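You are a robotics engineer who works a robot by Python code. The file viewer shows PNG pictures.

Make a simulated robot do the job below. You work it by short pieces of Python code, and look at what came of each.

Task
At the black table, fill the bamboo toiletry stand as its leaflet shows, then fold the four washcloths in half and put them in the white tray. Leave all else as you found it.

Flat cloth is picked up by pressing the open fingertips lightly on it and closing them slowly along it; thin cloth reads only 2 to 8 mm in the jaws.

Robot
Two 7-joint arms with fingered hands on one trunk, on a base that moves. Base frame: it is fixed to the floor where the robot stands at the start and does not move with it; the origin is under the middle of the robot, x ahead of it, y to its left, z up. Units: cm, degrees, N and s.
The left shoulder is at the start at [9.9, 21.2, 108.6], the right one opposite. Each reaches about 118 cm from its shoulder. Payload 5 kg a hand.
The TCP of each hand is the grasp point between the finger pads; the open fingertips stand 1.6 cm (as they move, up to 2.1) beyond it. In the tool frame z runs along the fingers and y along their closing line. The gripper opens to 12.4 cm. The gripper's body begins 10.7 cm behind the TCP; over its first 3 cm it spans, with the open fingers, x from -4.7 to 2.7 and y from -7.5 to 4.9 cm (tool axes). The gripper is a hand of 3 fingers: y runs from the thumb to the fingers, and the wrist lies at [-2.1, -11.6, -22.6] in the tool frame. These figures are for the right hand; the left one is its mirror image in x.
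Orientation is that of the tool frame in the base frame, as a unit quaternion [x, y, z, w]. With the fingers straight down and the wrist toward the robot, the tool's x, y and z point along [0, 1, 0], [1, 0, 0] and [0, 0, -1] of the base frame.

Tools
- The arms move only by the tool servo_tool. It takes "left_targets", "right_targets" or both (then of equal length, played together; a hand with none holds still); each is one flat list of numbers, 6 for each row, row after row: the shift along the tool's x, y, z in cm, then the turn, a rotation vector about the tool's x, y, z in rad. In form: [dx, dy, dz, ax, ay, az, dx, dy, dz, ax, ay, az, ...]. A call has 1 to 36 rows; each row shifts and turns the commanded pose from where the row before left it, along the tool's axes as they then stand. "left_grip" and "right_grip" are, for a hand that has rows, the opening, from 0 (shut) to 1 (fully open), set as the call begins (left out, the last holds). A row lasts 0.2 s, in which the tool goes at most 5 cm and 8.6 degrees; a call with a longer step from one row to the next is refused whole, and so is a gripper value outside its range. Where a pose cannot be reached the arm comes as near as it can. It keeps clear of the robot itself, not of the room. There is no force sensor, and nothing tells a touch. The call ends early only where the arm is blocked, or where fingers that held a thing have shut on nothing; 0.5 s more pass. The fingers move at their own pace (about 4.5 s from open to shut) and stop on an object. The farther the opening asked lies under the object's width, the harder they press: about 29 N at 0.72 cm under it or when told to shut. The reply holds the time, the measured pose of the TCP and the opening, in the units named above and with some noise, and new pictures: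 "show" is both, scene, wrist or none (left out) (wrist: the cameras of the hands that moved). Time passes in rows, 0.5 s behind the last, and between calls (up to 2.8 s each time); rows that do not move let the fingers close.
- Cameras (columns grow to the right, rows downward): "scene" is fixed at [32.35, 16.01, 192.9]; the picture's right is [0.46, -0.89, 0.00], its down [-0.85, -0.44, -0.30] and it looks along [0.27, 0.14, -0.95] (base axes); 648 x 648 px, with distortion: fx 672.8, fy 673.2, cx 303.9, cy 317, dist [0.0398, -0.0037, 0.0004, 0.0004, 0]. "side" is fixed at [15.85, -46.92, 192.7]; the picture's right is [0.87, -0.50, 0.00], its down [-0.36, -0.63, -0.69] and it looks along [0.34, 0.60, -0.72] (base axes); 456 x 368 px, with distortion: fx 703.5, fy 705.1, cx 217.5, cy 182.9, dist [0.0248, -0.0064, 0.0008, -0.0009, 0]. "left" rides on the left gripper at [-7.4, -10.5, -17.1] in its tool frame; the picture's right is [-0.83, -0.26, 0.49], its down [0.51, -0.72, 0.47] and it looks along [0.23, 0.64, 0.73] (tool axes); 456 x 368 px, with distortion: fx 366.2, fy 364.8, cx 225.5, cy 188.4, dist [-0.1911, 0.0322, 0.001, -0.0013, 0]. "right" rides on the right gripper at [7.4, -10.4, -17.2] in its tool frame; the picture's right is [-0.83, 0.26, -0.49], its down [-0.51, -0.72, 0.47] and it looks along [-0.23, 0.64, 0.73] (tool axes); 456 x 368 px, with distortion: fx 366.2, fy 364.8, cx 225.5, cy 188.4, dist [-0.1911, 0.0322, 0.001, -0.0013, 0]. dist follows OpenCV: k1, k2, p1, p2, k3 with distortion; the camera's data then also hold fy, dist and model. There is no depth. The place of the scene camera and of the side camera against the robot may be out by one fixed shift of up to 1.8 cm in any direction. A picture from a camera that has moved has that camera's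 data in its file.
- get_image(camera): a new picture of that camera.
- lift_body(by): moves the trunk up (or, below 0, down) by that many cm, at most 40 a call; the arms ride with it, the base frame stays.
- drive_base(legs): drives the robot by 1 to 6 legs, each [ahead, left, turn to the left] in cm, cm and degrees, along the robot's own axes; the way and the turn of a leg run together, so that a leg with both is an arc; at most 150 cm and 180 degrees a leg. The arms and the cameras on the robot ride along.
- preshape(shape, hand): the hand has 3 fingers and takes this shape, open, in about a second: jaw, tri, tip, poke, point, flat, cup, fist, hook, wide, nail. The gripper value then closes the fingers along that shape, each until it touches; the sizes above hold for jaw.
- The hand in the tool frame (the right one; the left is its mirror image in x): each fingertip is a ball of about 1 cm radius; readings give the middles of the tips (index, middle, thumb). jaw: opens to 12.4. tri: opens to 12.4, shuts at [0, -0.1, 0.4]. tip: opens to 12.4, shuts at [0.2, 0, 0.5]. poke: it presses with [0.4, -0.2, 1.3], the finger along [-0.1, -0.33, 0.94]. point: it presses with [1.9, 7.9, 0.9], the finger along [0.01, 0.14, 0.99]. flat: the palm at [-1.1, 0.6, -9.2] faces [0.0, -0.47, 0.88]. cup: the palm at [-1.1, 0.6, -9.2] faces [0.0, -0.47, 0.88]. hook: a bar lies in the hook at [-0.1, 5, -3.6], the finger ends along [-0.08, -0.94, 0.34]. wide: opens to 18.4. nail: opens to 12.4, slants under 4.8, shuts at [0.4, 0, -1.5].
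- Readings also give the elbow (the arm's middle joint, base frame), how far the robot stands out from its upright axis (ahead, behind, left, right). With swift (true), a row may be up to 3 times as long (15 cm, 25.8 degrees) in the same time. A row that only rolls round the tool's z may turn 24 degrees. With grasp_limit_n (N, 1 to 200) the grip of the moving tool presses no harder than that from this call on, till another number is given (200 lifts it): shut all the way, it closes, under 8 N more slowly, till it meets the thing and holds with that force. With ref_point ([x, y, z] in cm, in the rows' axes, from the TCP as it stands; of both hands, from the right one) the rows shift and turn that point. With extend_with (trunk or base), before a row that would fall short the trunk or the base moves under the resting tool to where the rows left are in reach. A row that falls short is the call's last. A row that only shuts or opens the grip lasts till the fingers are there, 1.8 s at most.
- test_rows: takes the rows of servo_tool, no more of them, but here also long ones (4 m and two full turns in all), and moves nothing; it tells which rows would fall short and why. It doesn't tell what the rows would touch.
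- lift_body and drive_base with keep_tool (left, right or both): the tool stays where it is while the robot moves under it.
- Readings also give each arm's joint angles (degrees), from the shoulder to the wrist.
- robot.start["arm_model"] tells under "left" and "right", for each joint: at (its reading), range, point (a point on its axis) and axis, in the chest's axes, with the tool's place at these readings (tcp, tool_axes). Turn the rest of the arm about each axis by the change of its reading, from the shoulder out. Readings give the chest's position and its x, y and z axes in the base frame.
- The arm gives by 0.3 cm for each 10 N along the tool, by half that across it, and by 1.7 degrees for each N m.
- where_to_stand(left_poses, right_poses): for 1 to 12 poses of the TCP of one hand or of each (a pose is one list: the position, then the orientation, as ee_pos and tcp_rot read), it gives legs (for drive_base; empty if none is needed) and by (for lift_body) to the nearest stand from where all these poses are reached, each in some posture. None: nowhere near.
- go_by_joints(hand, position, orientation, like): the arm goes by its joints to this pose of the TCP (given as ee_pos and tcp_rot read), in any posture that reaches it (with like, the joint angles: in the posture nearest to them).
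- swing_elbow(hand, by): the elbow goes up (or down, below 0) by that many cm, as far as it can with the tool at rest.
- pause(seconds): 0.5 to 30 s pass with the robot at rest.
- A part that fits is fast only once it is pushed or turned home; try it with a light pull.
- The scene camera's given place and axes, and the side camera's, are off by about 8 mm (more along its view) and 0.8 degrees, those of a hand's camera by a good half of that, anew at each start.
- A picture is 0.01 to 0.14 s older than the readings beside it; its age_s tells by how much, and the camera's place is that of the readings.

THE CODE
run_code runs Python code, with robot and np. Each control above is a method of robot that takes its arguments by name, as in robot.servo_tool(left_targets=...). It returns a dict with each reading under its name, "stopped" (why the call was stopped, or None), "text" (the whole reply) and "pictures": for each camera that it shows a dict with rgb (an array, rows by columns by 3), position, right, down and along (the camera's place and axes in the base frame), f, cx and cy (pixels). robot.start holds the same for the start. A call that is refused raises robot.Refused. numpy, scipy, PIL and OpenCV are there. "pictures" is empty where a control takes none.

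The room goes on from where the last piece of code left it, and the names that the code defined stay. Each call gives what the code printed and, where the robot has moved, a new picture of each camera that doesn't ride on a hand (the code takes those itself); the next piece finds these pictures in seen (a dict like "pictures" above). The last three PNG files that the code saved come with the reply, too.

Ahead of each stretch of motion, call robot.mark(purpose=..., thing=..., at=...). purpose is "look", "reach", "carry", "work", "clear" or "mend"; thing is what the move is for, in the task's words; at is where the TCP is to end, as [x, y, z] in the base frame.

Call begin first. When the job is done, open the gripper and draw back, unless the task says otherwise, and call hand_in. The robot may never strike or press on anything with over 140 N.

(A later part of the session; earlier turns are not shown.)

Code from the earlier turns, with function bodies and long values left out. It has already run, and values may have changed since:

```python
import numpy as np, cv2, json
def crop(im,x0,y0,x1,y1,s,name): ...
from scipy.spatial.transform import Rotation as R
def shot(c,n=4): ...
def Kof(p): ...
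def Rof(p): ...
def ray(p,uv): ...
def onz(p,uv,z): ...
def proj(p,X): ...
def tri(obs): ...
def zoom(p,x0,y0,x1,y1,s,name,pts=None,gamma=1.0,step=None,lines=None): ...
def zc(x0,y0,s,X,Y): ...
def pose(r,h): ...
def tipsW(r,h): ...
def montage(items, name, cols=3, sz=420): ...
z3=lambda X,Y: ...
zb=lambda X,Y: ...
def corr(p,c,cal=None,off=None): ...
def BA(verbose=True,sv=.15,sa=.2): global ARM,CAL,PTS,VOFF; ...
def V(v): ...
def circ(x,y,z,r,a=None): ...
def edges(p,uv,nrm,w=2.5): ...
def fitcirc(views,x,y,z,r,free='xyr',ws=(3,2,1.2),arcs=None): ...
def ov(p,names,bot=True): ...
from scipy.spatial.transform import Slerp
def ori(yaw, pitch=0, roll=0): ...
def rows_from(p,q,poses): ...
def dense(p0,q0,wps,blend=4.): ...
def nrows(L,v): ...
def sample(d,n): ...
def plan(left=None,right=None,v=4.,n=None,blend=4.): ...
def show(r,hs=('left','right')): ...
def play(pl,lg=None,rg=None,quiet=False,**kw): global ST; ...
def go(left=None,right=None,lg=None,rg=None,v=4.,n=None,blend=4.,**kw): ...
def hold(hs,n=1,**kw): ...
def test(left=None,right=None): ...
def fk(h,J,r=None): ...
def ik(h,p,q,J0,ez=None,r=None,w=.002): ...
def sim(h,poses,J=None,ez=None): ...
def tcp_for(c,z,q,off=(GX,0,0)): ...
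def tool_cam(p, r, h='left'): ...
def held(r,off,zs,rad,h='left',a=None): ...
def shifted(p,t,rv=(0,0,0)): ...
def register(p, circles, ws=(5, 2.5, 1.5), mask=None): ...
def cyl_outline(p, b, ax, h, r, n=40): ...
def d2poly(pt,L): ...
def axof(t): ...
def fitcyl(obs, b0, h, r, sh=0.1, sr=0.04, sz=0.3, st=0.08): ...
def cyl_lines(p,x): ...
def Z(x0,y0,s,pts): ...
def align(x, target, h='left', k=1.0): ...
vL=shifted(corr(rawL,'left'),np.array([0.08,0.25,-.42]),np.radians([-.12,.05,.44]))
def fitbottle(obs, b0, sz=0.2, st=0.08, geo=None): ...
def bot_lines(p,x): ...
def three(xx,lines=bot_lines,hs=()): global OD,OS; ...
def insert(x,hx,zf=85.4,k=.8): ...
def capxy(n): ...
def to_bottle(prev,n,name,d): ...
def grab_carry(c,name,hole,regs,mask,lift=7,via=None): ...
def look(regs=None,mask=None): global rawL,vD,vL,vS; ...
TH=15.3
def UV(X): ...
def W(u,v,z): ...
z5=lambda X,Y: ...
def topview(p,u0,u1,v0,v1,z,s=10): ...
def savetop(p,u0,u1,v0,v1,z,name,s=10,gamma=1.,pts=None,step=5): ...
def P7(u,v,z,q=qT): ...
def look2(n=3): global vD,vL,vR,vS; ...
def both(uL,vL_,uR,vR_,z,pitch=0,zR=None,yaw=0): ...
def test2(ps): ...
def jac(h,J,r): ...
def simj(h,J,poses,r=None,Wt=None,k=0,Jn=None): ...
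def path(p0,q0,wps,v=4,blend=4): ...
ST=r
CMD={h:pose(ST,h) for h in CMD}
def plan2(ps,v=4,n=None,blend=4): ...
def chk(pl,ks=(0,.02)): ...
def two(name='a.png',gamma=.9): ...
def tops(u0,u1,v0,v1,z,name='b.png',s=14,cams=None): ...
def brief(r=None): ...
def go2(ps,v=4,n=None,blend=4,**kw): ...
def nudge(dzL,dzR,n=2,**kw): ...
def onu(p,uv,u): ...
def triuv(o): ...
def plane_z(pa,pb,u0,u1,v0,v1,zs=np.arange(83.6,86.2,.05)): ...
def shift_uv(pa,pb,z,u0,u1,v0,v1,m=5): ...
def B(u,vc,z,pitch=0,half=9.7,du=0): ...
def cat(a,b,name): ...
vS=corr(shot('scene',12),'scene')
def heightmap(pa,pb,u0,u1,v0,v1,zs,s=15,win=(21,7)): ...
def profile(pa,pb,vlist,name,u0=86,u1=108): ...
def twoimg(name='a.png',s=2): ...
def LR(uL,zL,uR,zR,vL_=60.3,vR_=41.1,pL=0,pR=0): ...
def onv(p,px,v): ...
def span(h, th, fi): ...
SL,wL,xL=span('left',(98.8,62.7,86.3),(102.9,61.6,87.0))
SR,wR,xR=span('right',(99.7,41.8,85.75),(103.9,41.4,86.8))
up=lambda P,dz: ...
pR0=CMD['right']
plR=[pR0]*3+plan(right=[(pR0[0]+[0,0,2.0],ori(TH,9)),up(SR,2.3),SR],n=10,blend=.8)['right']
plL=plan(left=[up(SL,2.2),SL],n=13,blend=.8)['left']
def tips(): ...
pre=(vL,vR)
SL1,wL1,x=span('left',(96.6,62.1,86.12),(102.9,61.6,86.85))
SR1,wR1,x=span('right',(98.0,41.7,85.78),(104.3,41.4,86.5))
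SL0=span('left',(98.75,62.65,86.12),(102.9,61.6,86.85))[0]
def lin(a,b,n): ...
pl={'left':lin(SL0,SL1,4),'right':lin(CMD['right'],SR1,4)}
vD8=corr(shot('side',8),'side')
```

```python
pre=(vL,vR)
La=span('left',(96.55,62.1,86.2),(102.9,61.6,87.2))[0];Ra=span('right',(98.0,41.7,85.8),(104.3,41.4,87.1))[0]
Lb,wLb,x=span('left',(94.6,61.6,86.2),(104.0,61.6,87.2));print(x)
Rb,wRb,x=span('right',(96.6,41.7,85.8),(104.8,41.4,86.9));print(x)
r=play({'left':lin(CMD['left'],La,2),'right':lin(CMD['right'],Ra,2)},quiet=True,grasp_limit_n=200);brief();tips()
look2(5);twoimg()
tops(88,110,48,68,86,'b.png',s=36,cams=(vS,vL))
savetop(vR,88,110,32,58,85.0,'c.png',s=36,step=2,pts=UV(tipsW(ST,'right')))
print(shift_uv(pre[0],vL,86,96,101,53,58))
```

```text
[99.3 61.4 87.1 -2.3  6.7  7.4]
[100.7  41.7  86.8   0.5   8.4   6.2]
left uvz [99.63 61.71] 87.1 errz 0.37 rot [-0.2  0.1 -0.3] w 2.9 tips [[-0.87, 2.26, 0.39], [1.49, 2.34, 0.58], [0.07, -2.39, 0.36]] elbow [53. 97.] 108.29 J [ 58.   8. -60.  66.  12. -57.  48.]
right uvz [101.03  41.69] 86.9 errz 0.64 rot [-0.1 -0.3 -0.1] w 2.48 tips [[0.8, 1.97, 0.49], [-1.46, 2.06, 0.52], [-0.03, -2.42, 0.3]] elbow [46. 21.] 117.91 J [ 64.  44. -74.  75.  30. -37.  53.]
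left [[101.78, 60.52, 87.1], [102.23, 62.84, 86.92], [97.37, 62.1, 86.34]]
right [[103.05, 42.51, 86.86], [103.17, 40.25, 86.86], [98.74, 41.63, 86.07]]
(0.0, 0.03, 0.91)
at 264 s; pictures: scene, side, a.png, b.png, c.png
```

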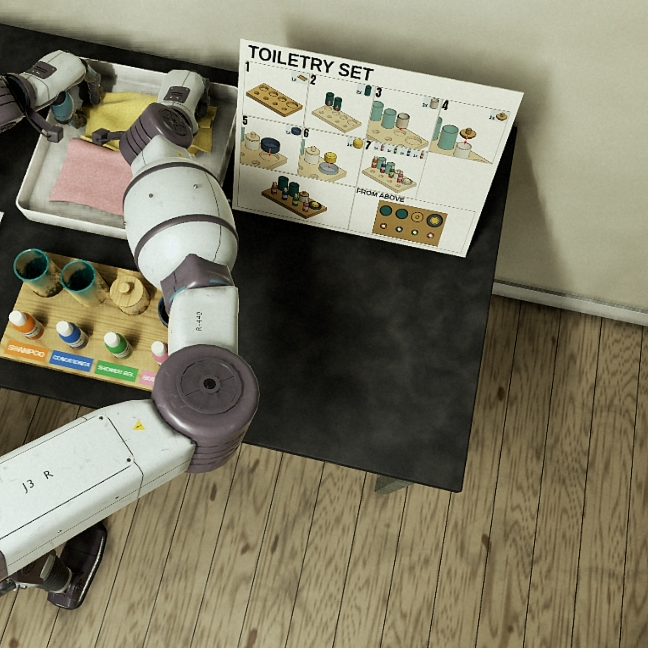

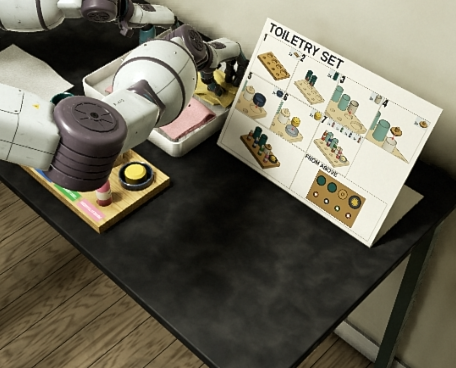

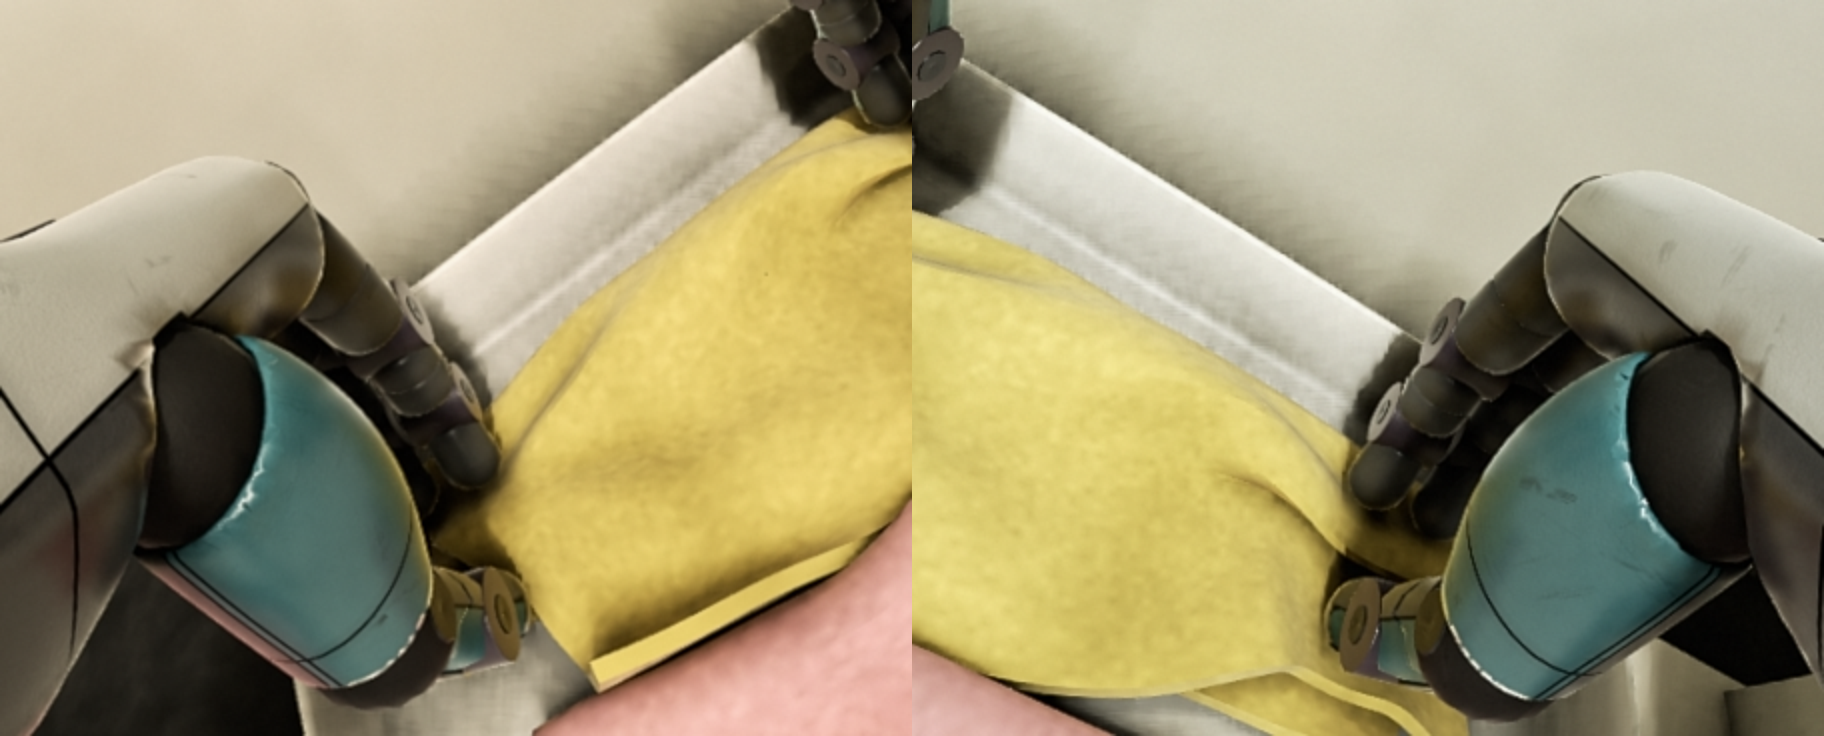

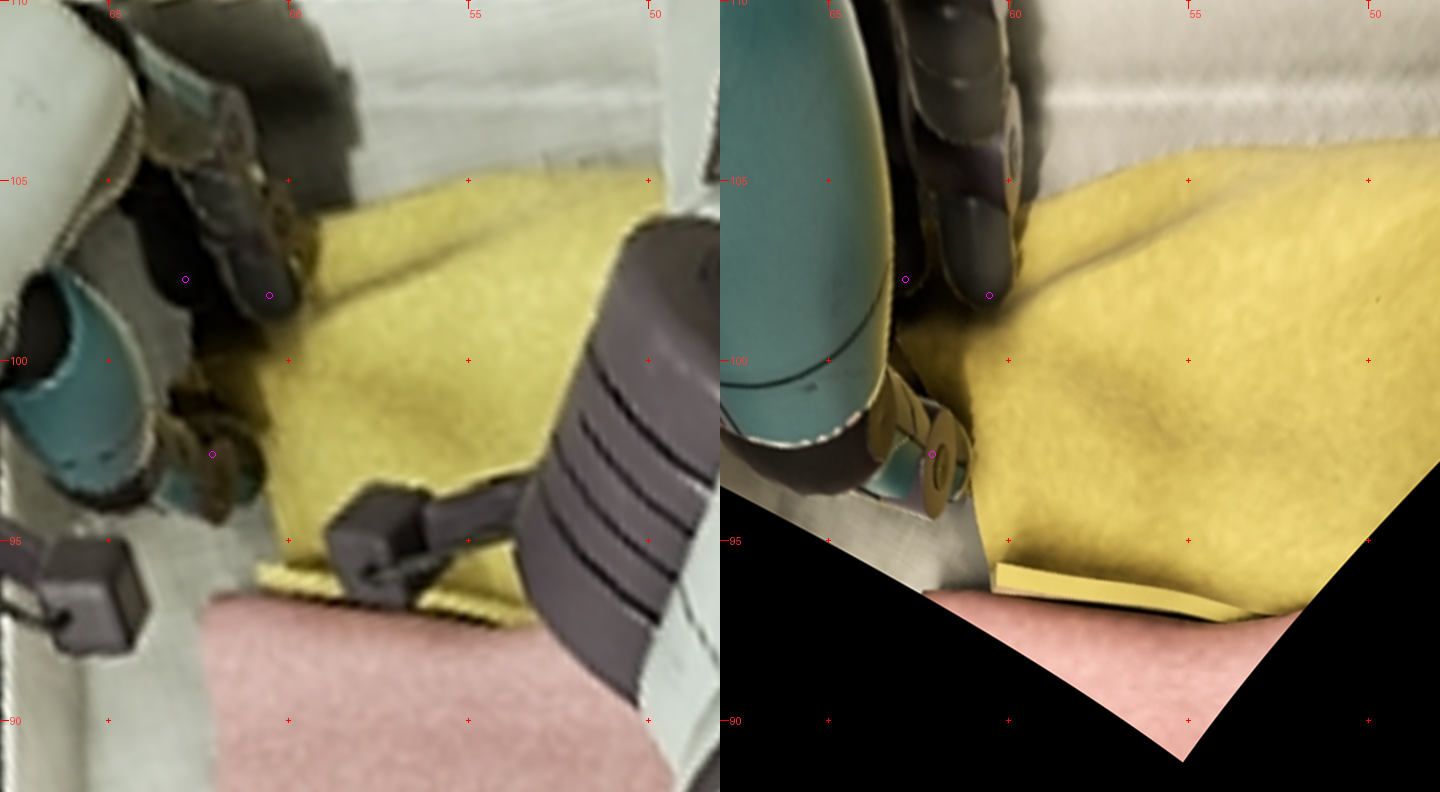

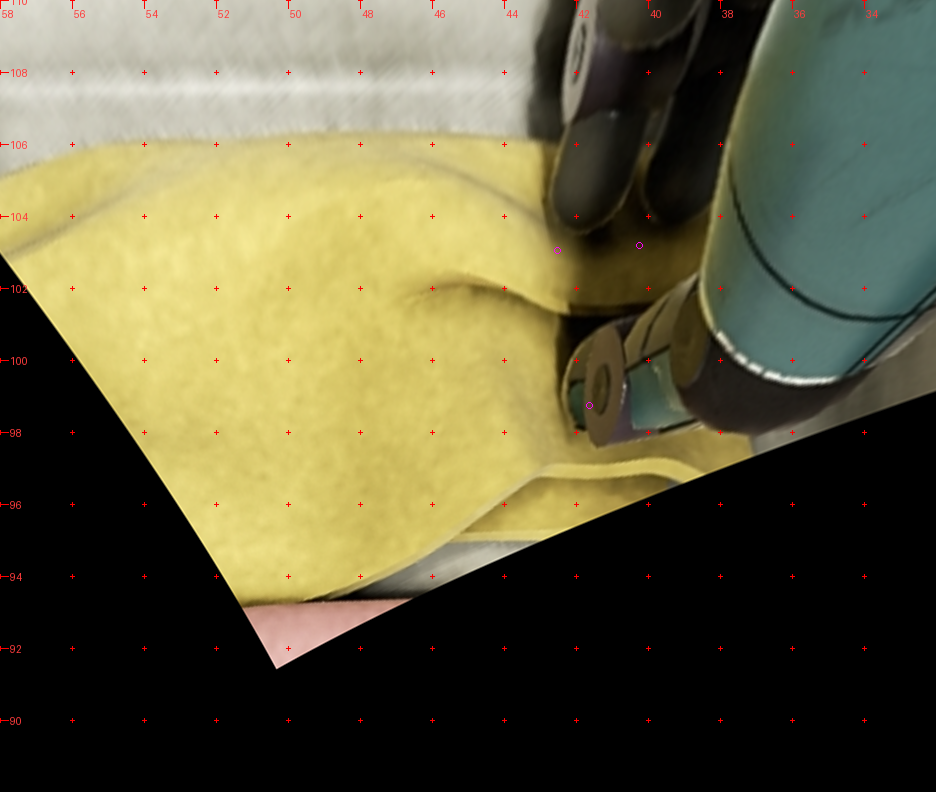

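```python
pre=(vL,vR)
La=span('left',(96.5,62.1,86.15),(102.9,61.6,86.85))[0];Ra=span('right',(98.0,41.7,85.8),(104.2,41.4,86.7))[0]
Lb,wLb,x=span('left',(94.5,61.6,86.15),(104.0,61.6,86.9));print(x)
Rb,wRb,x=span('right',(96.7,41.7,85.8),(104.8,41.4,86.6));print(x)
plL=[La]+lin(La,Lb,5)+[up(Lb,.7),up(Lb,2),up(Lb,3.4),up(Lb,4.4),up(Lb,4.8)]
plR=[Ra]+lin(Ra,Rb,3)+[up(Rb,.7),up(Rb,2),up(Rb,3.2),up(Rb,4.2),up(Rb,4.7),up(Rb,4.9),up(Rb,5)]
r=play({'left':plL,'right':plR},lg=8.0,rg=6.8,quiet=True);brief();tips()
look2(5);twoimg()
tops(86,110,46,68,86,'b.png',s=32,cams=(vS,vL))
savetop(vR,86,110,32,60,85.0,'c.png',s=32,step=2,pts=UV(tipsW(ST,'right')))
```

```text
[99.3 61.4 87.  -2.2  5.2  7.5]
[100.7  41.7  86.6   0.5   6.4   6.1]
left uvz [99.34 61.47] 91.75 errz 0.4 rot [ 0.1 -0.2 -0.2] w 7.98 tips [[-0.84, 5.06, 0.48], [1.55, 4.94, 0.49], [-0.02, -5.11, 0.29]] elbow [54. 95.] 110.11 J [ 60.   6. -57.  68.  14. -68.  50.]
right uvz [100.83  41.7 ] 91.61 errz 0.6 rot [-0.2 -0.5  0.1] w 6.83 tips [[0.87, 4.42, 0.48], [-1.49, 4.31, 0.43], [-0.02, -4.6, 0.36]] elbow [48. 20.] 121.52 J [ 70.  44. -76.  76.  42. -45.  45.]
left [[104.38, 60.41, 91.75], [104.37, 62.8, 91.73], [94.28, 61.66, 90.98]]
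right [[105.26, 42.62, 91.65], [105.17, 40.25, 91.7], [96.3, 41.63, 90.71]]
at 267 s; pictures: scene, side, a.png, b.png, c.png
```

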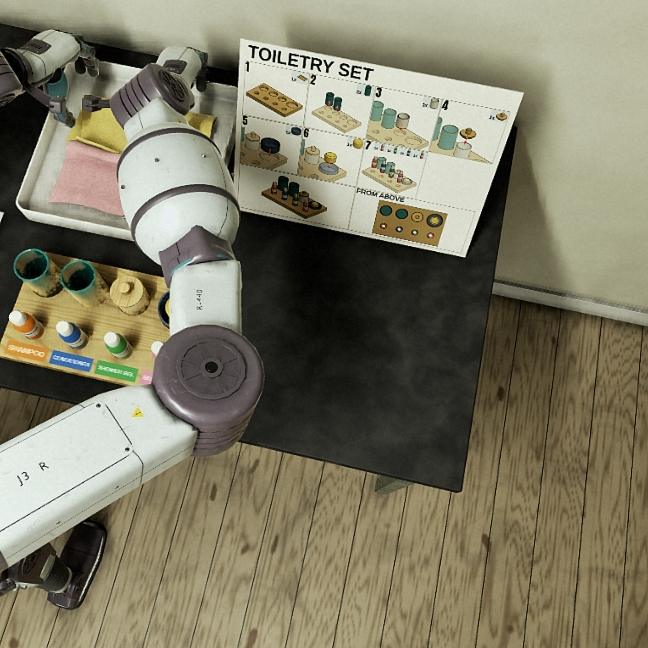

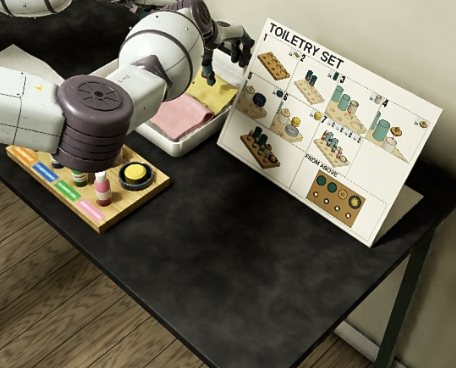

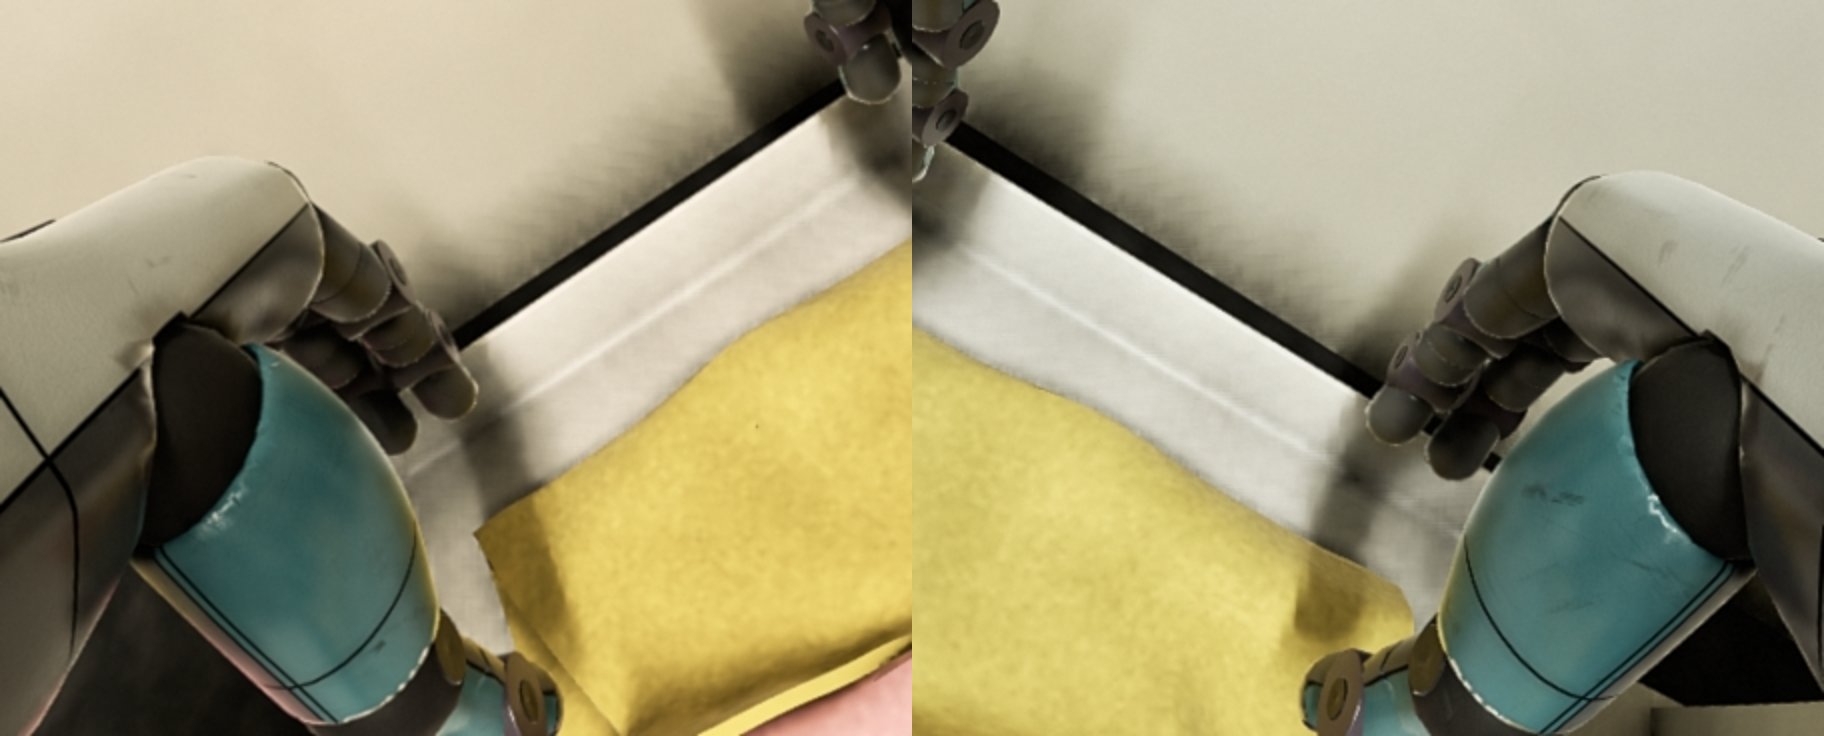

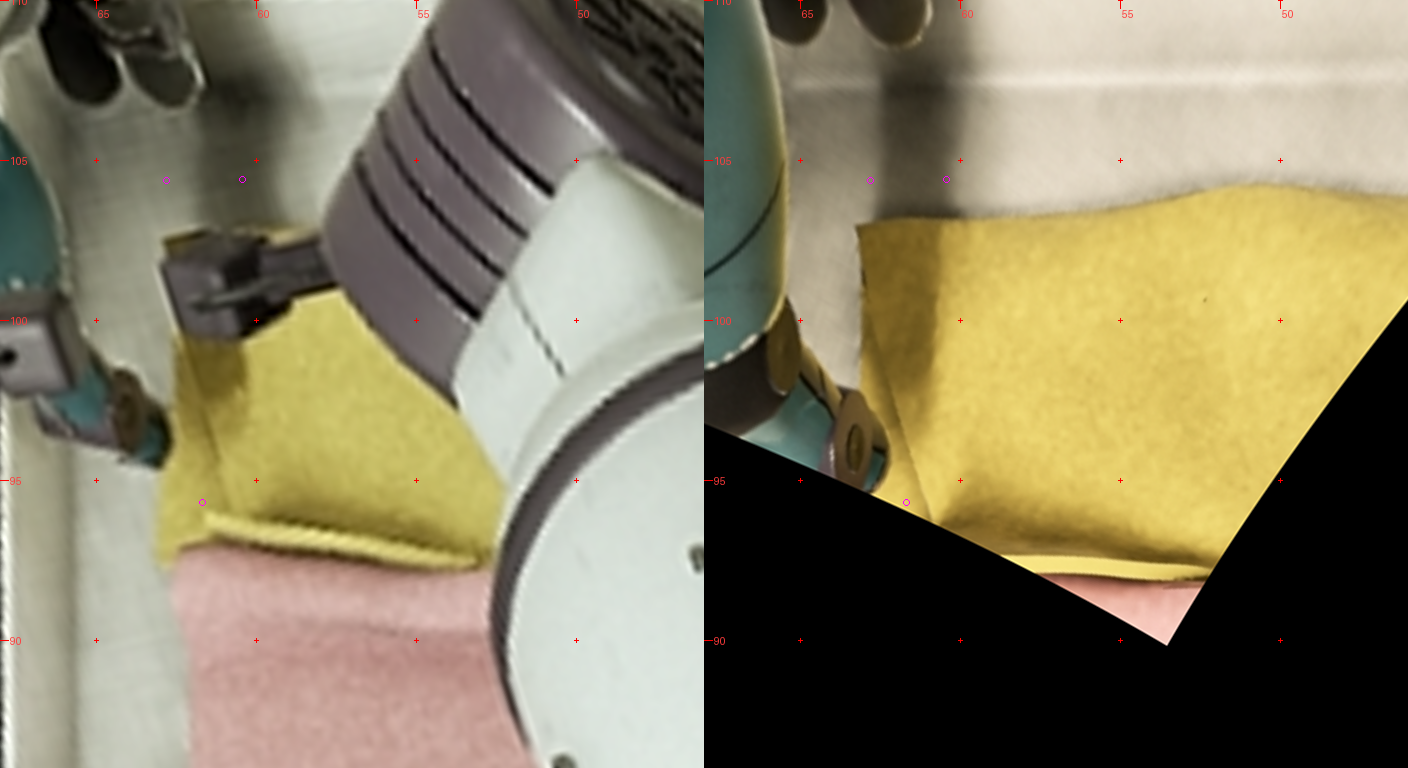

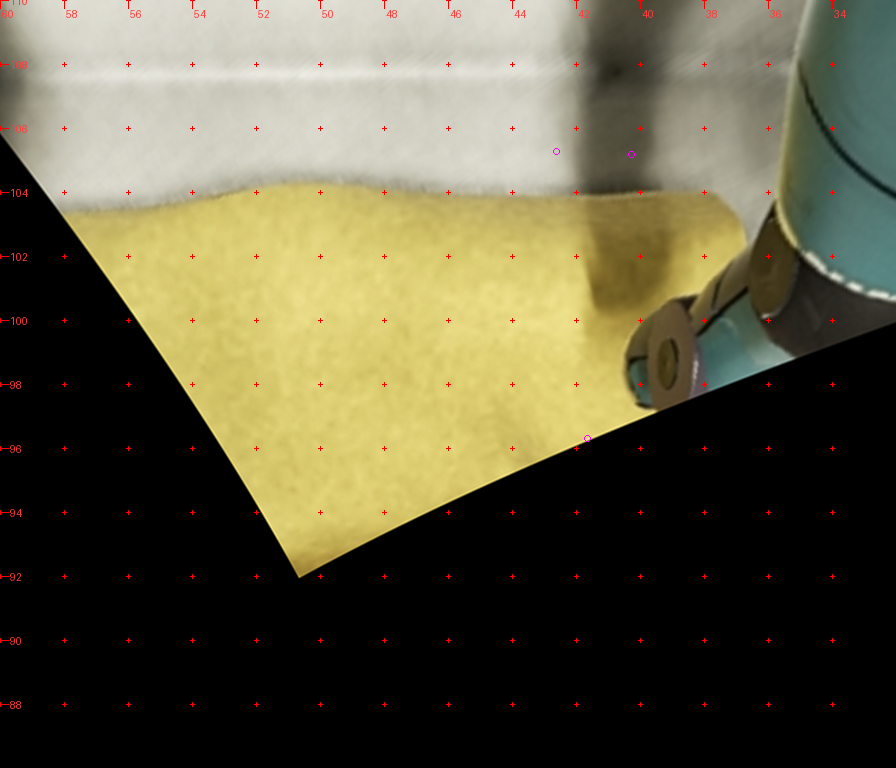

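```python
vD8=corr(shot('side',10),'side');vS8=corr(shot('scene',8),'scene')
zoom(vD8,160,55,250,145,11,'a.png')
zoom(vS8,40,85,140,215,8,'b.png',gamma=1.2)
savetop(vD8,76,108,32,56,85.6,'c.png',s=28,step=2)
```

```text
at 267 s; pictures: a.png, b.png, c.png
```

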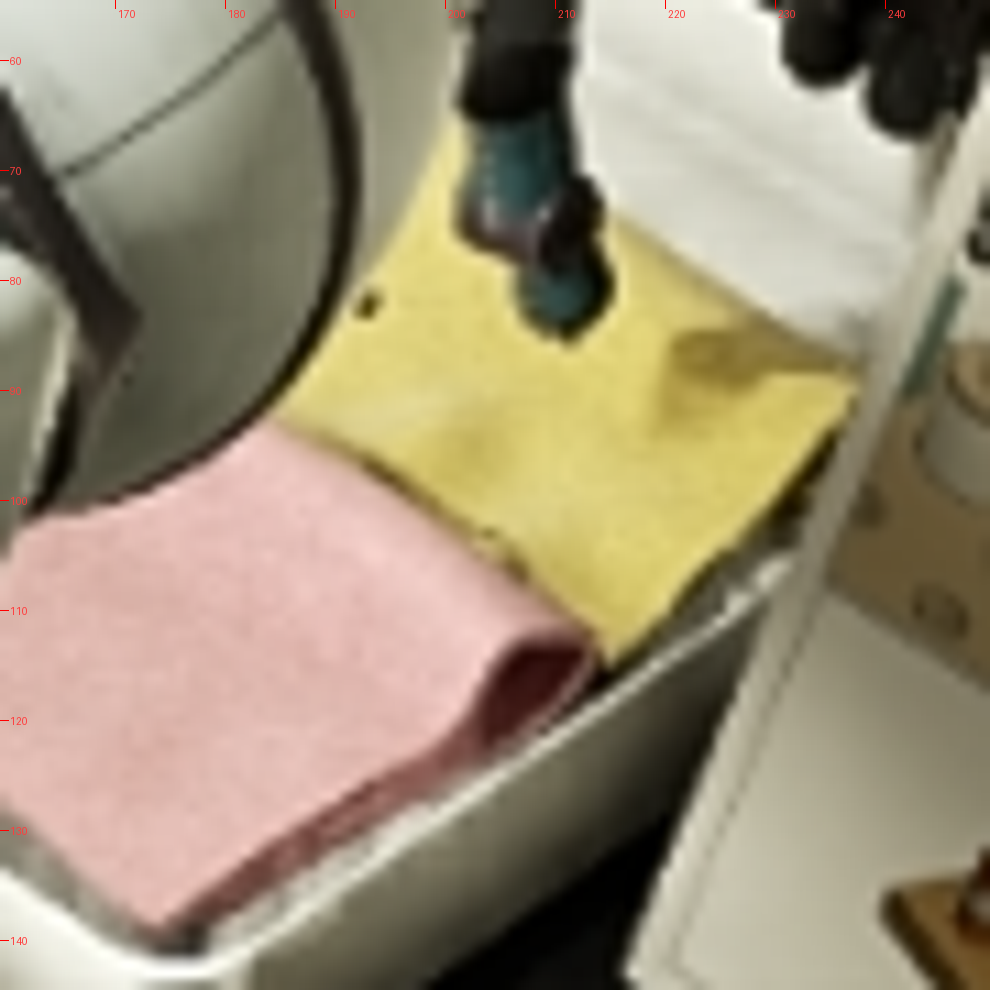

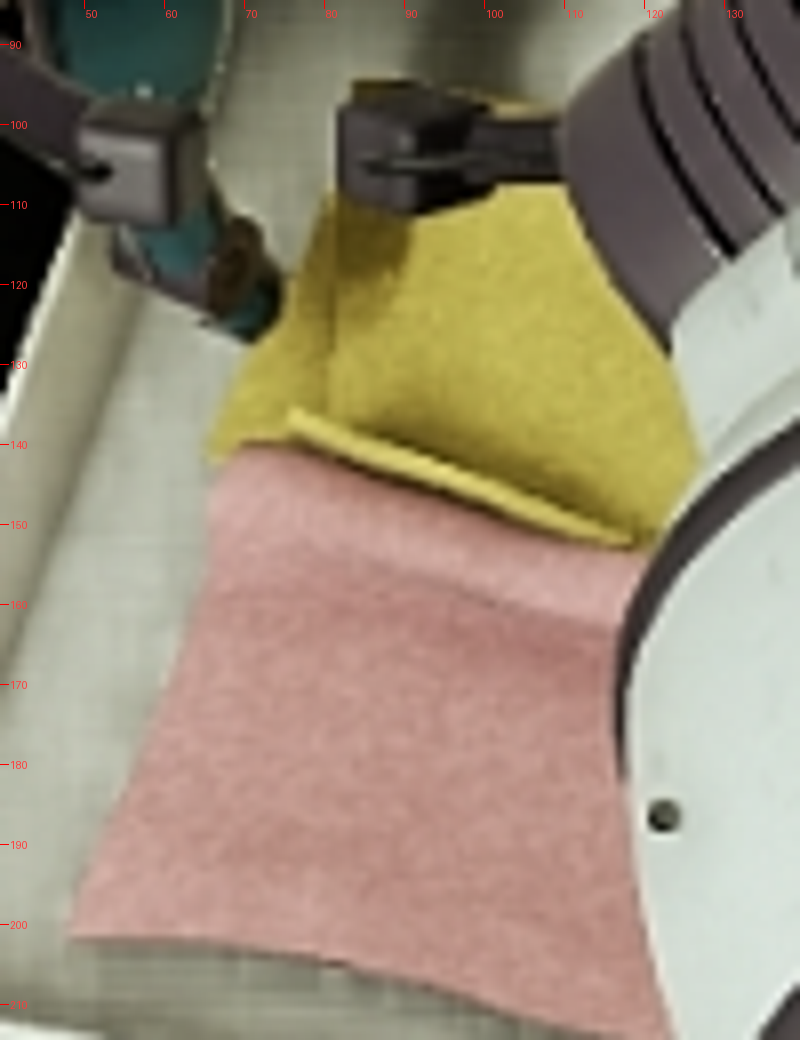

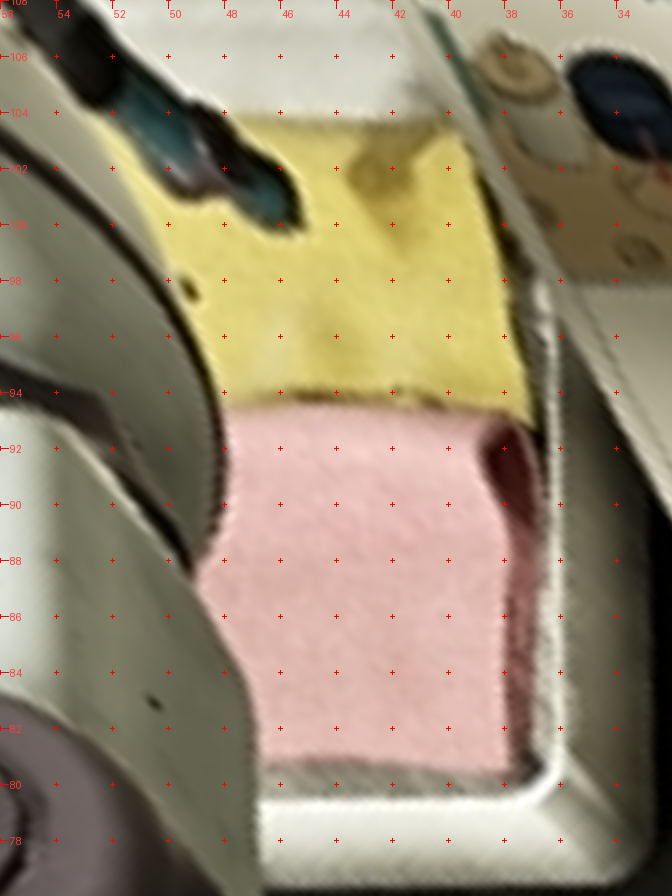

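```python
robot.mark(purpose='mend',thing='yellow washcloth',at=list(W(96,61,87).round(1)))
pre=(vL,vR);preS=vS8
La,wLa,x=span('left',(93.95,62.5,86.15),(96.9,59.5,86.68));print(x)
Lb,wLb,x=span('left',(93.95,62.5,86.15),(100.3,60.6,86.68));print(x)
pl=plan(left=[up(La,4),up(La,.9)],n=11,blend=1.5)
print(chk(pl,ks=(.02,)))
r=play(pl,lg=1.6,quiet=True);brief();tips()
look2(4);twoimg()
tops(86,110,46,68,86,'b.png',s=32,cams=(vS,vL))
```

```text
[ 95.3  60.9  86.9 -50.5   8.7   2.2]
[ 97.1  61.4  86.9 -19.9   5.5   4.6]
11 every row is in reach
left 
left 0.02 end J [ 58.  13. -57.  66.  55. -47. -13.] err 0.0 end elbow [ 53. 101.] 109.0 lowest [ 53. 101.] 109.0
True
left uvz [95.33 60.95] 87.68 errz 0.34 rot [-0.2 -0.3 -0.2] w 1.36 tips [[-0.79, 1.83, 0.52], [1.54, 1.67, 0.4], [0.07, -1.92, 0.43]] elbow [ 54. 102.] 110.69 J [ 61.  15. -62.  67.  58. -44. -10.]
right uvz [100.78  41.71] 91.53 errz 0.52 rot [-0.2 -0.3  0.1] w 6.83 tips [[0.87, 4.42, 0.48], [-1.49, 4.31, 0.43], [-0.02, -4.6, 0.36]] elbow [48. 20.] 121.4 J [ 70.  44. -76.  76.  42. -45.  45.]
left [[95.92, 58.99, 87.45], [97.61, 60.6, 87.55], [94.23, 62.41, 86.95]]
right [[105.21, 42.62, 91.56], [105.12, 40.26, 91.61], [96.25, 41.64, 90.64]]
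at 270 s; pictures: scene, side, a.png, b.png
```

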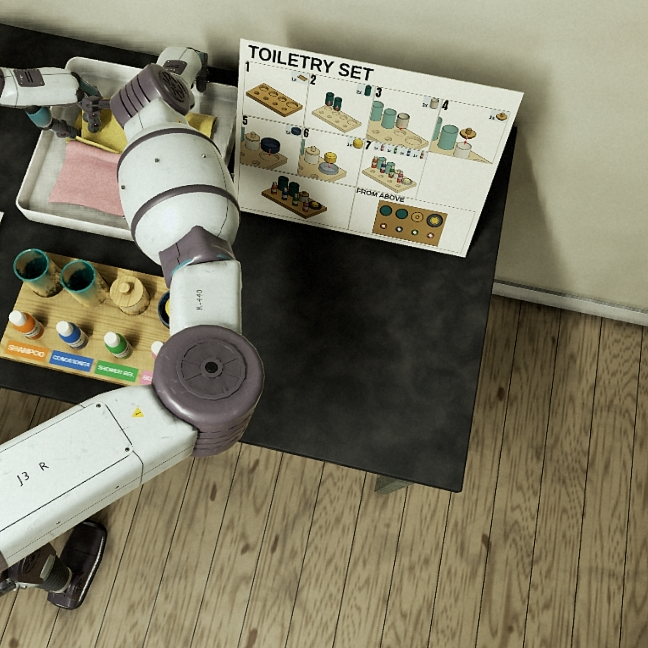

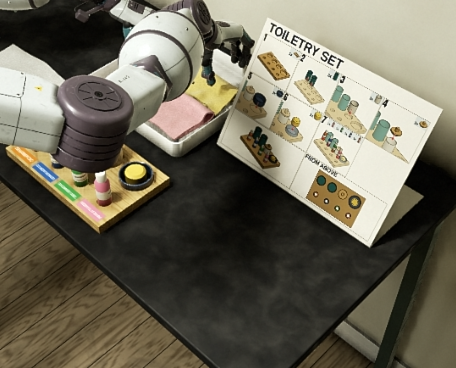

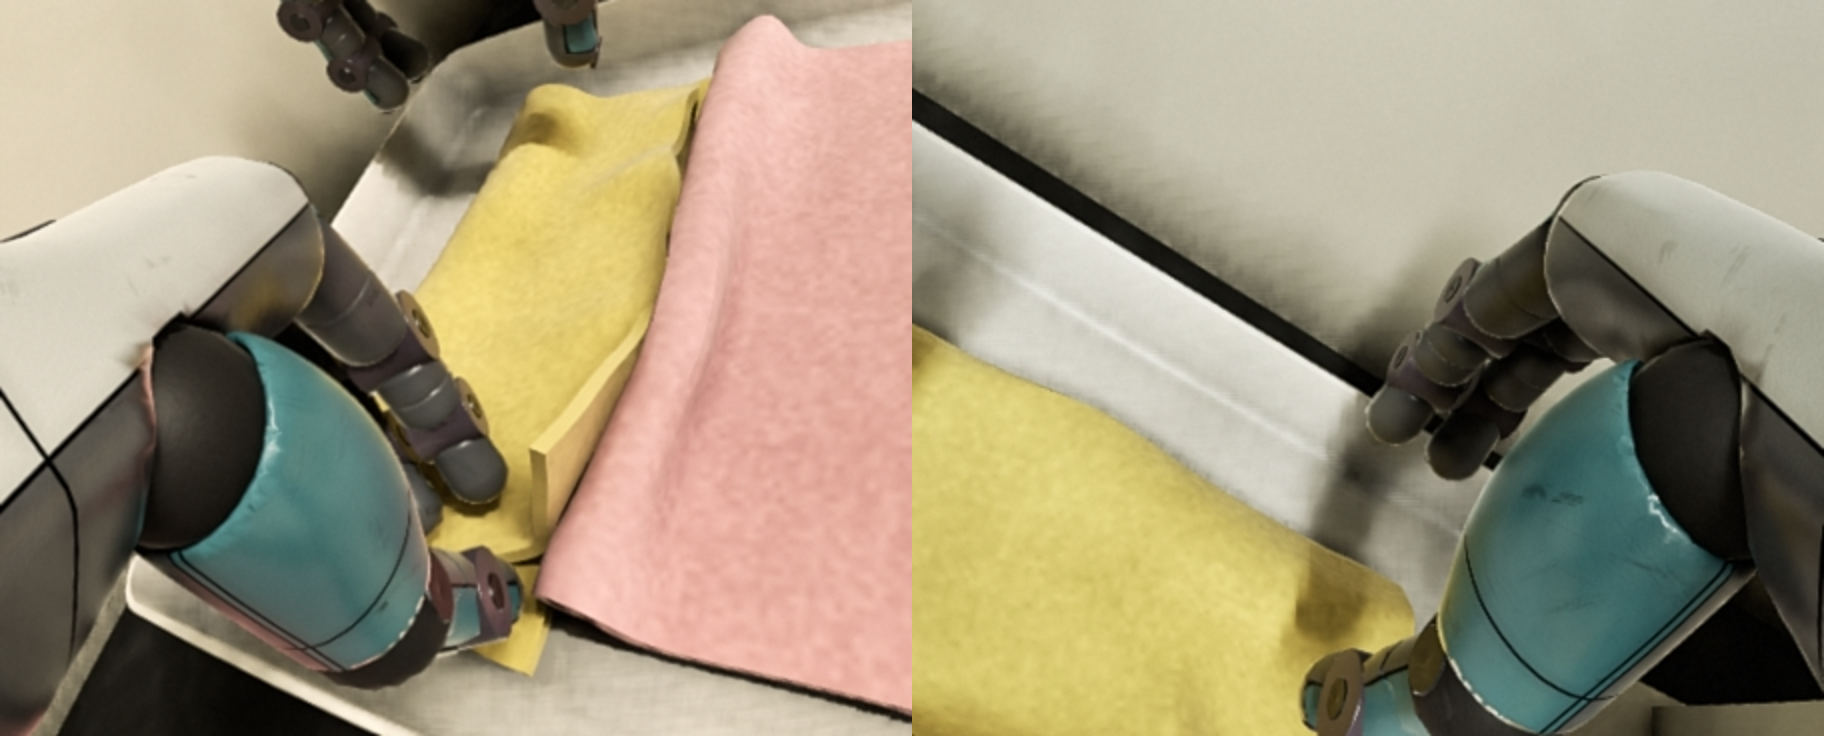

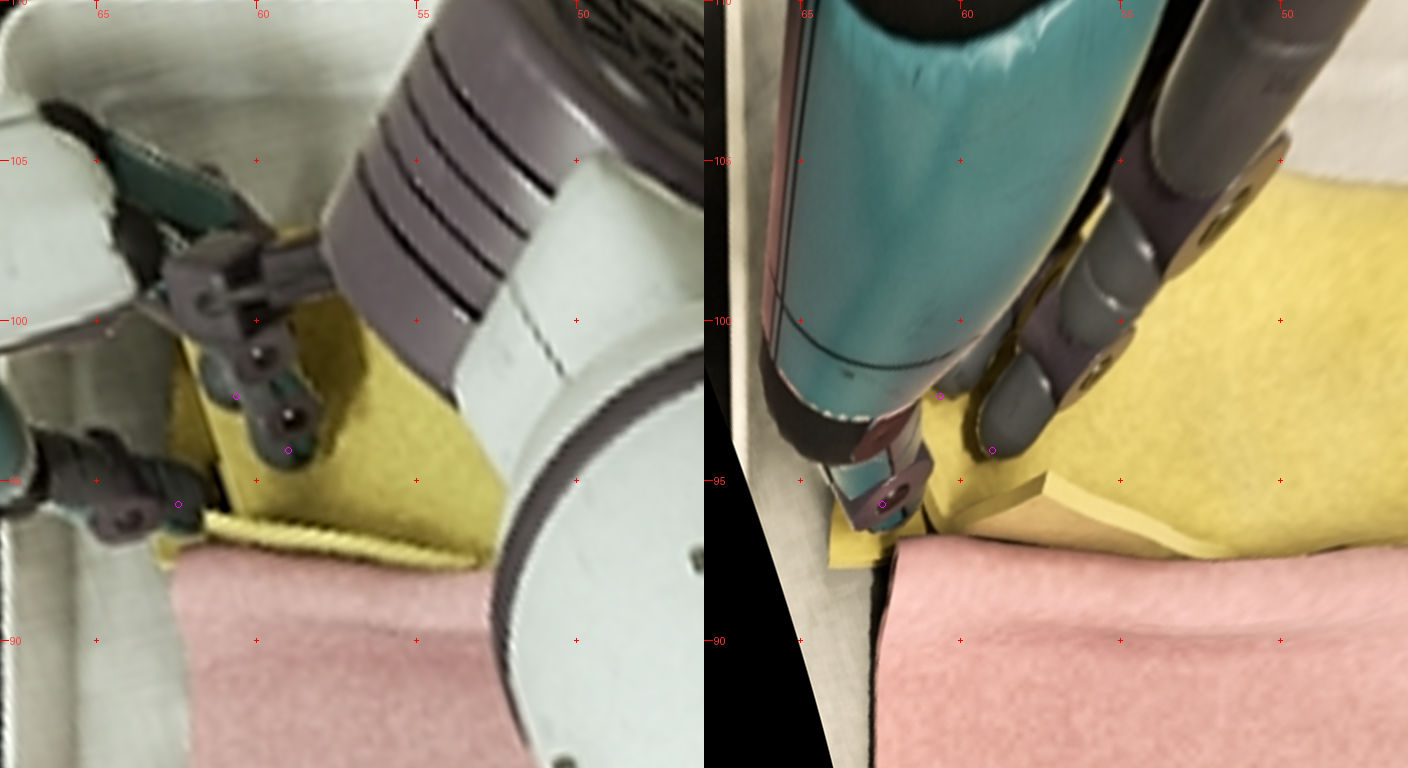

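```python
triuv([(vL,(269.5,224.5)),(vS,(76,136.2))])
Lb,wLb,x=span('left',(93.95,62.6,86.2),(100.5,60.8,86.72));print(x)
La2=span('left',(93.95,62.6,86.2),(96.9,59.6,86.72))[0]
plL=[La2]+lin(La2,Lb,5)+[up(Lb,.8),up(Lb,2.2),up(Lb,3.8),up(Lb,4.8),up(Lb,5.2)]
r=play({'left':plL},lg=6.2,quiet=True);brief();tips()
look2(4);twoimg()
tops(86,110,46,68,86,'b.png',s=32,cams=(vS,vL))
vD8=corr(shot('side',8),'side');zoom(vD8,160,55,250,145,11,'c.png')
```

```text
[91.7 59.5] 90.1 [array([0.6, 0.1]), array([-0. , -0.2])]
[ 97.2  61.5  86.9 -18.5   5.3   4.8]
left uvz [97.19 61.54] 92.06 errz 0.37 rot [ 0.1 -0.2 -0. ] w 5.95 tips [[-0.91, 4.0, 0.53], [1.54, 4.02, 0.51], [0.06, -4.01, 0.31]] elbow [54. 99.] 110.1 J [ 60.  11. -59.  73.  25. -61.  35.]
right uvz [100.78  41.68] 91.51 errz 0.5 rot [-0.2 -0.3  0.1] w 6.83 tips [[0.87, 4.42, 0.48], [-1.49, 4.31, 0.43], [-0.02, -4.6, 0.36]] elbow [48. 20.] 121.4 J [ 70.  44. -76.  76.  42. -45.  45.]
left [[100.73, 59.4, 91.91], [101.52, 61.72, 91.94], [93.46, 62.86, 91.37]]
right [[105.22, 42.6, 91.54], [105.13, 40.24, 91.59], [96.25, 41.62, 90.62]]
at 273 s; pictures: scene, side, a.png, b.png, c.png
```

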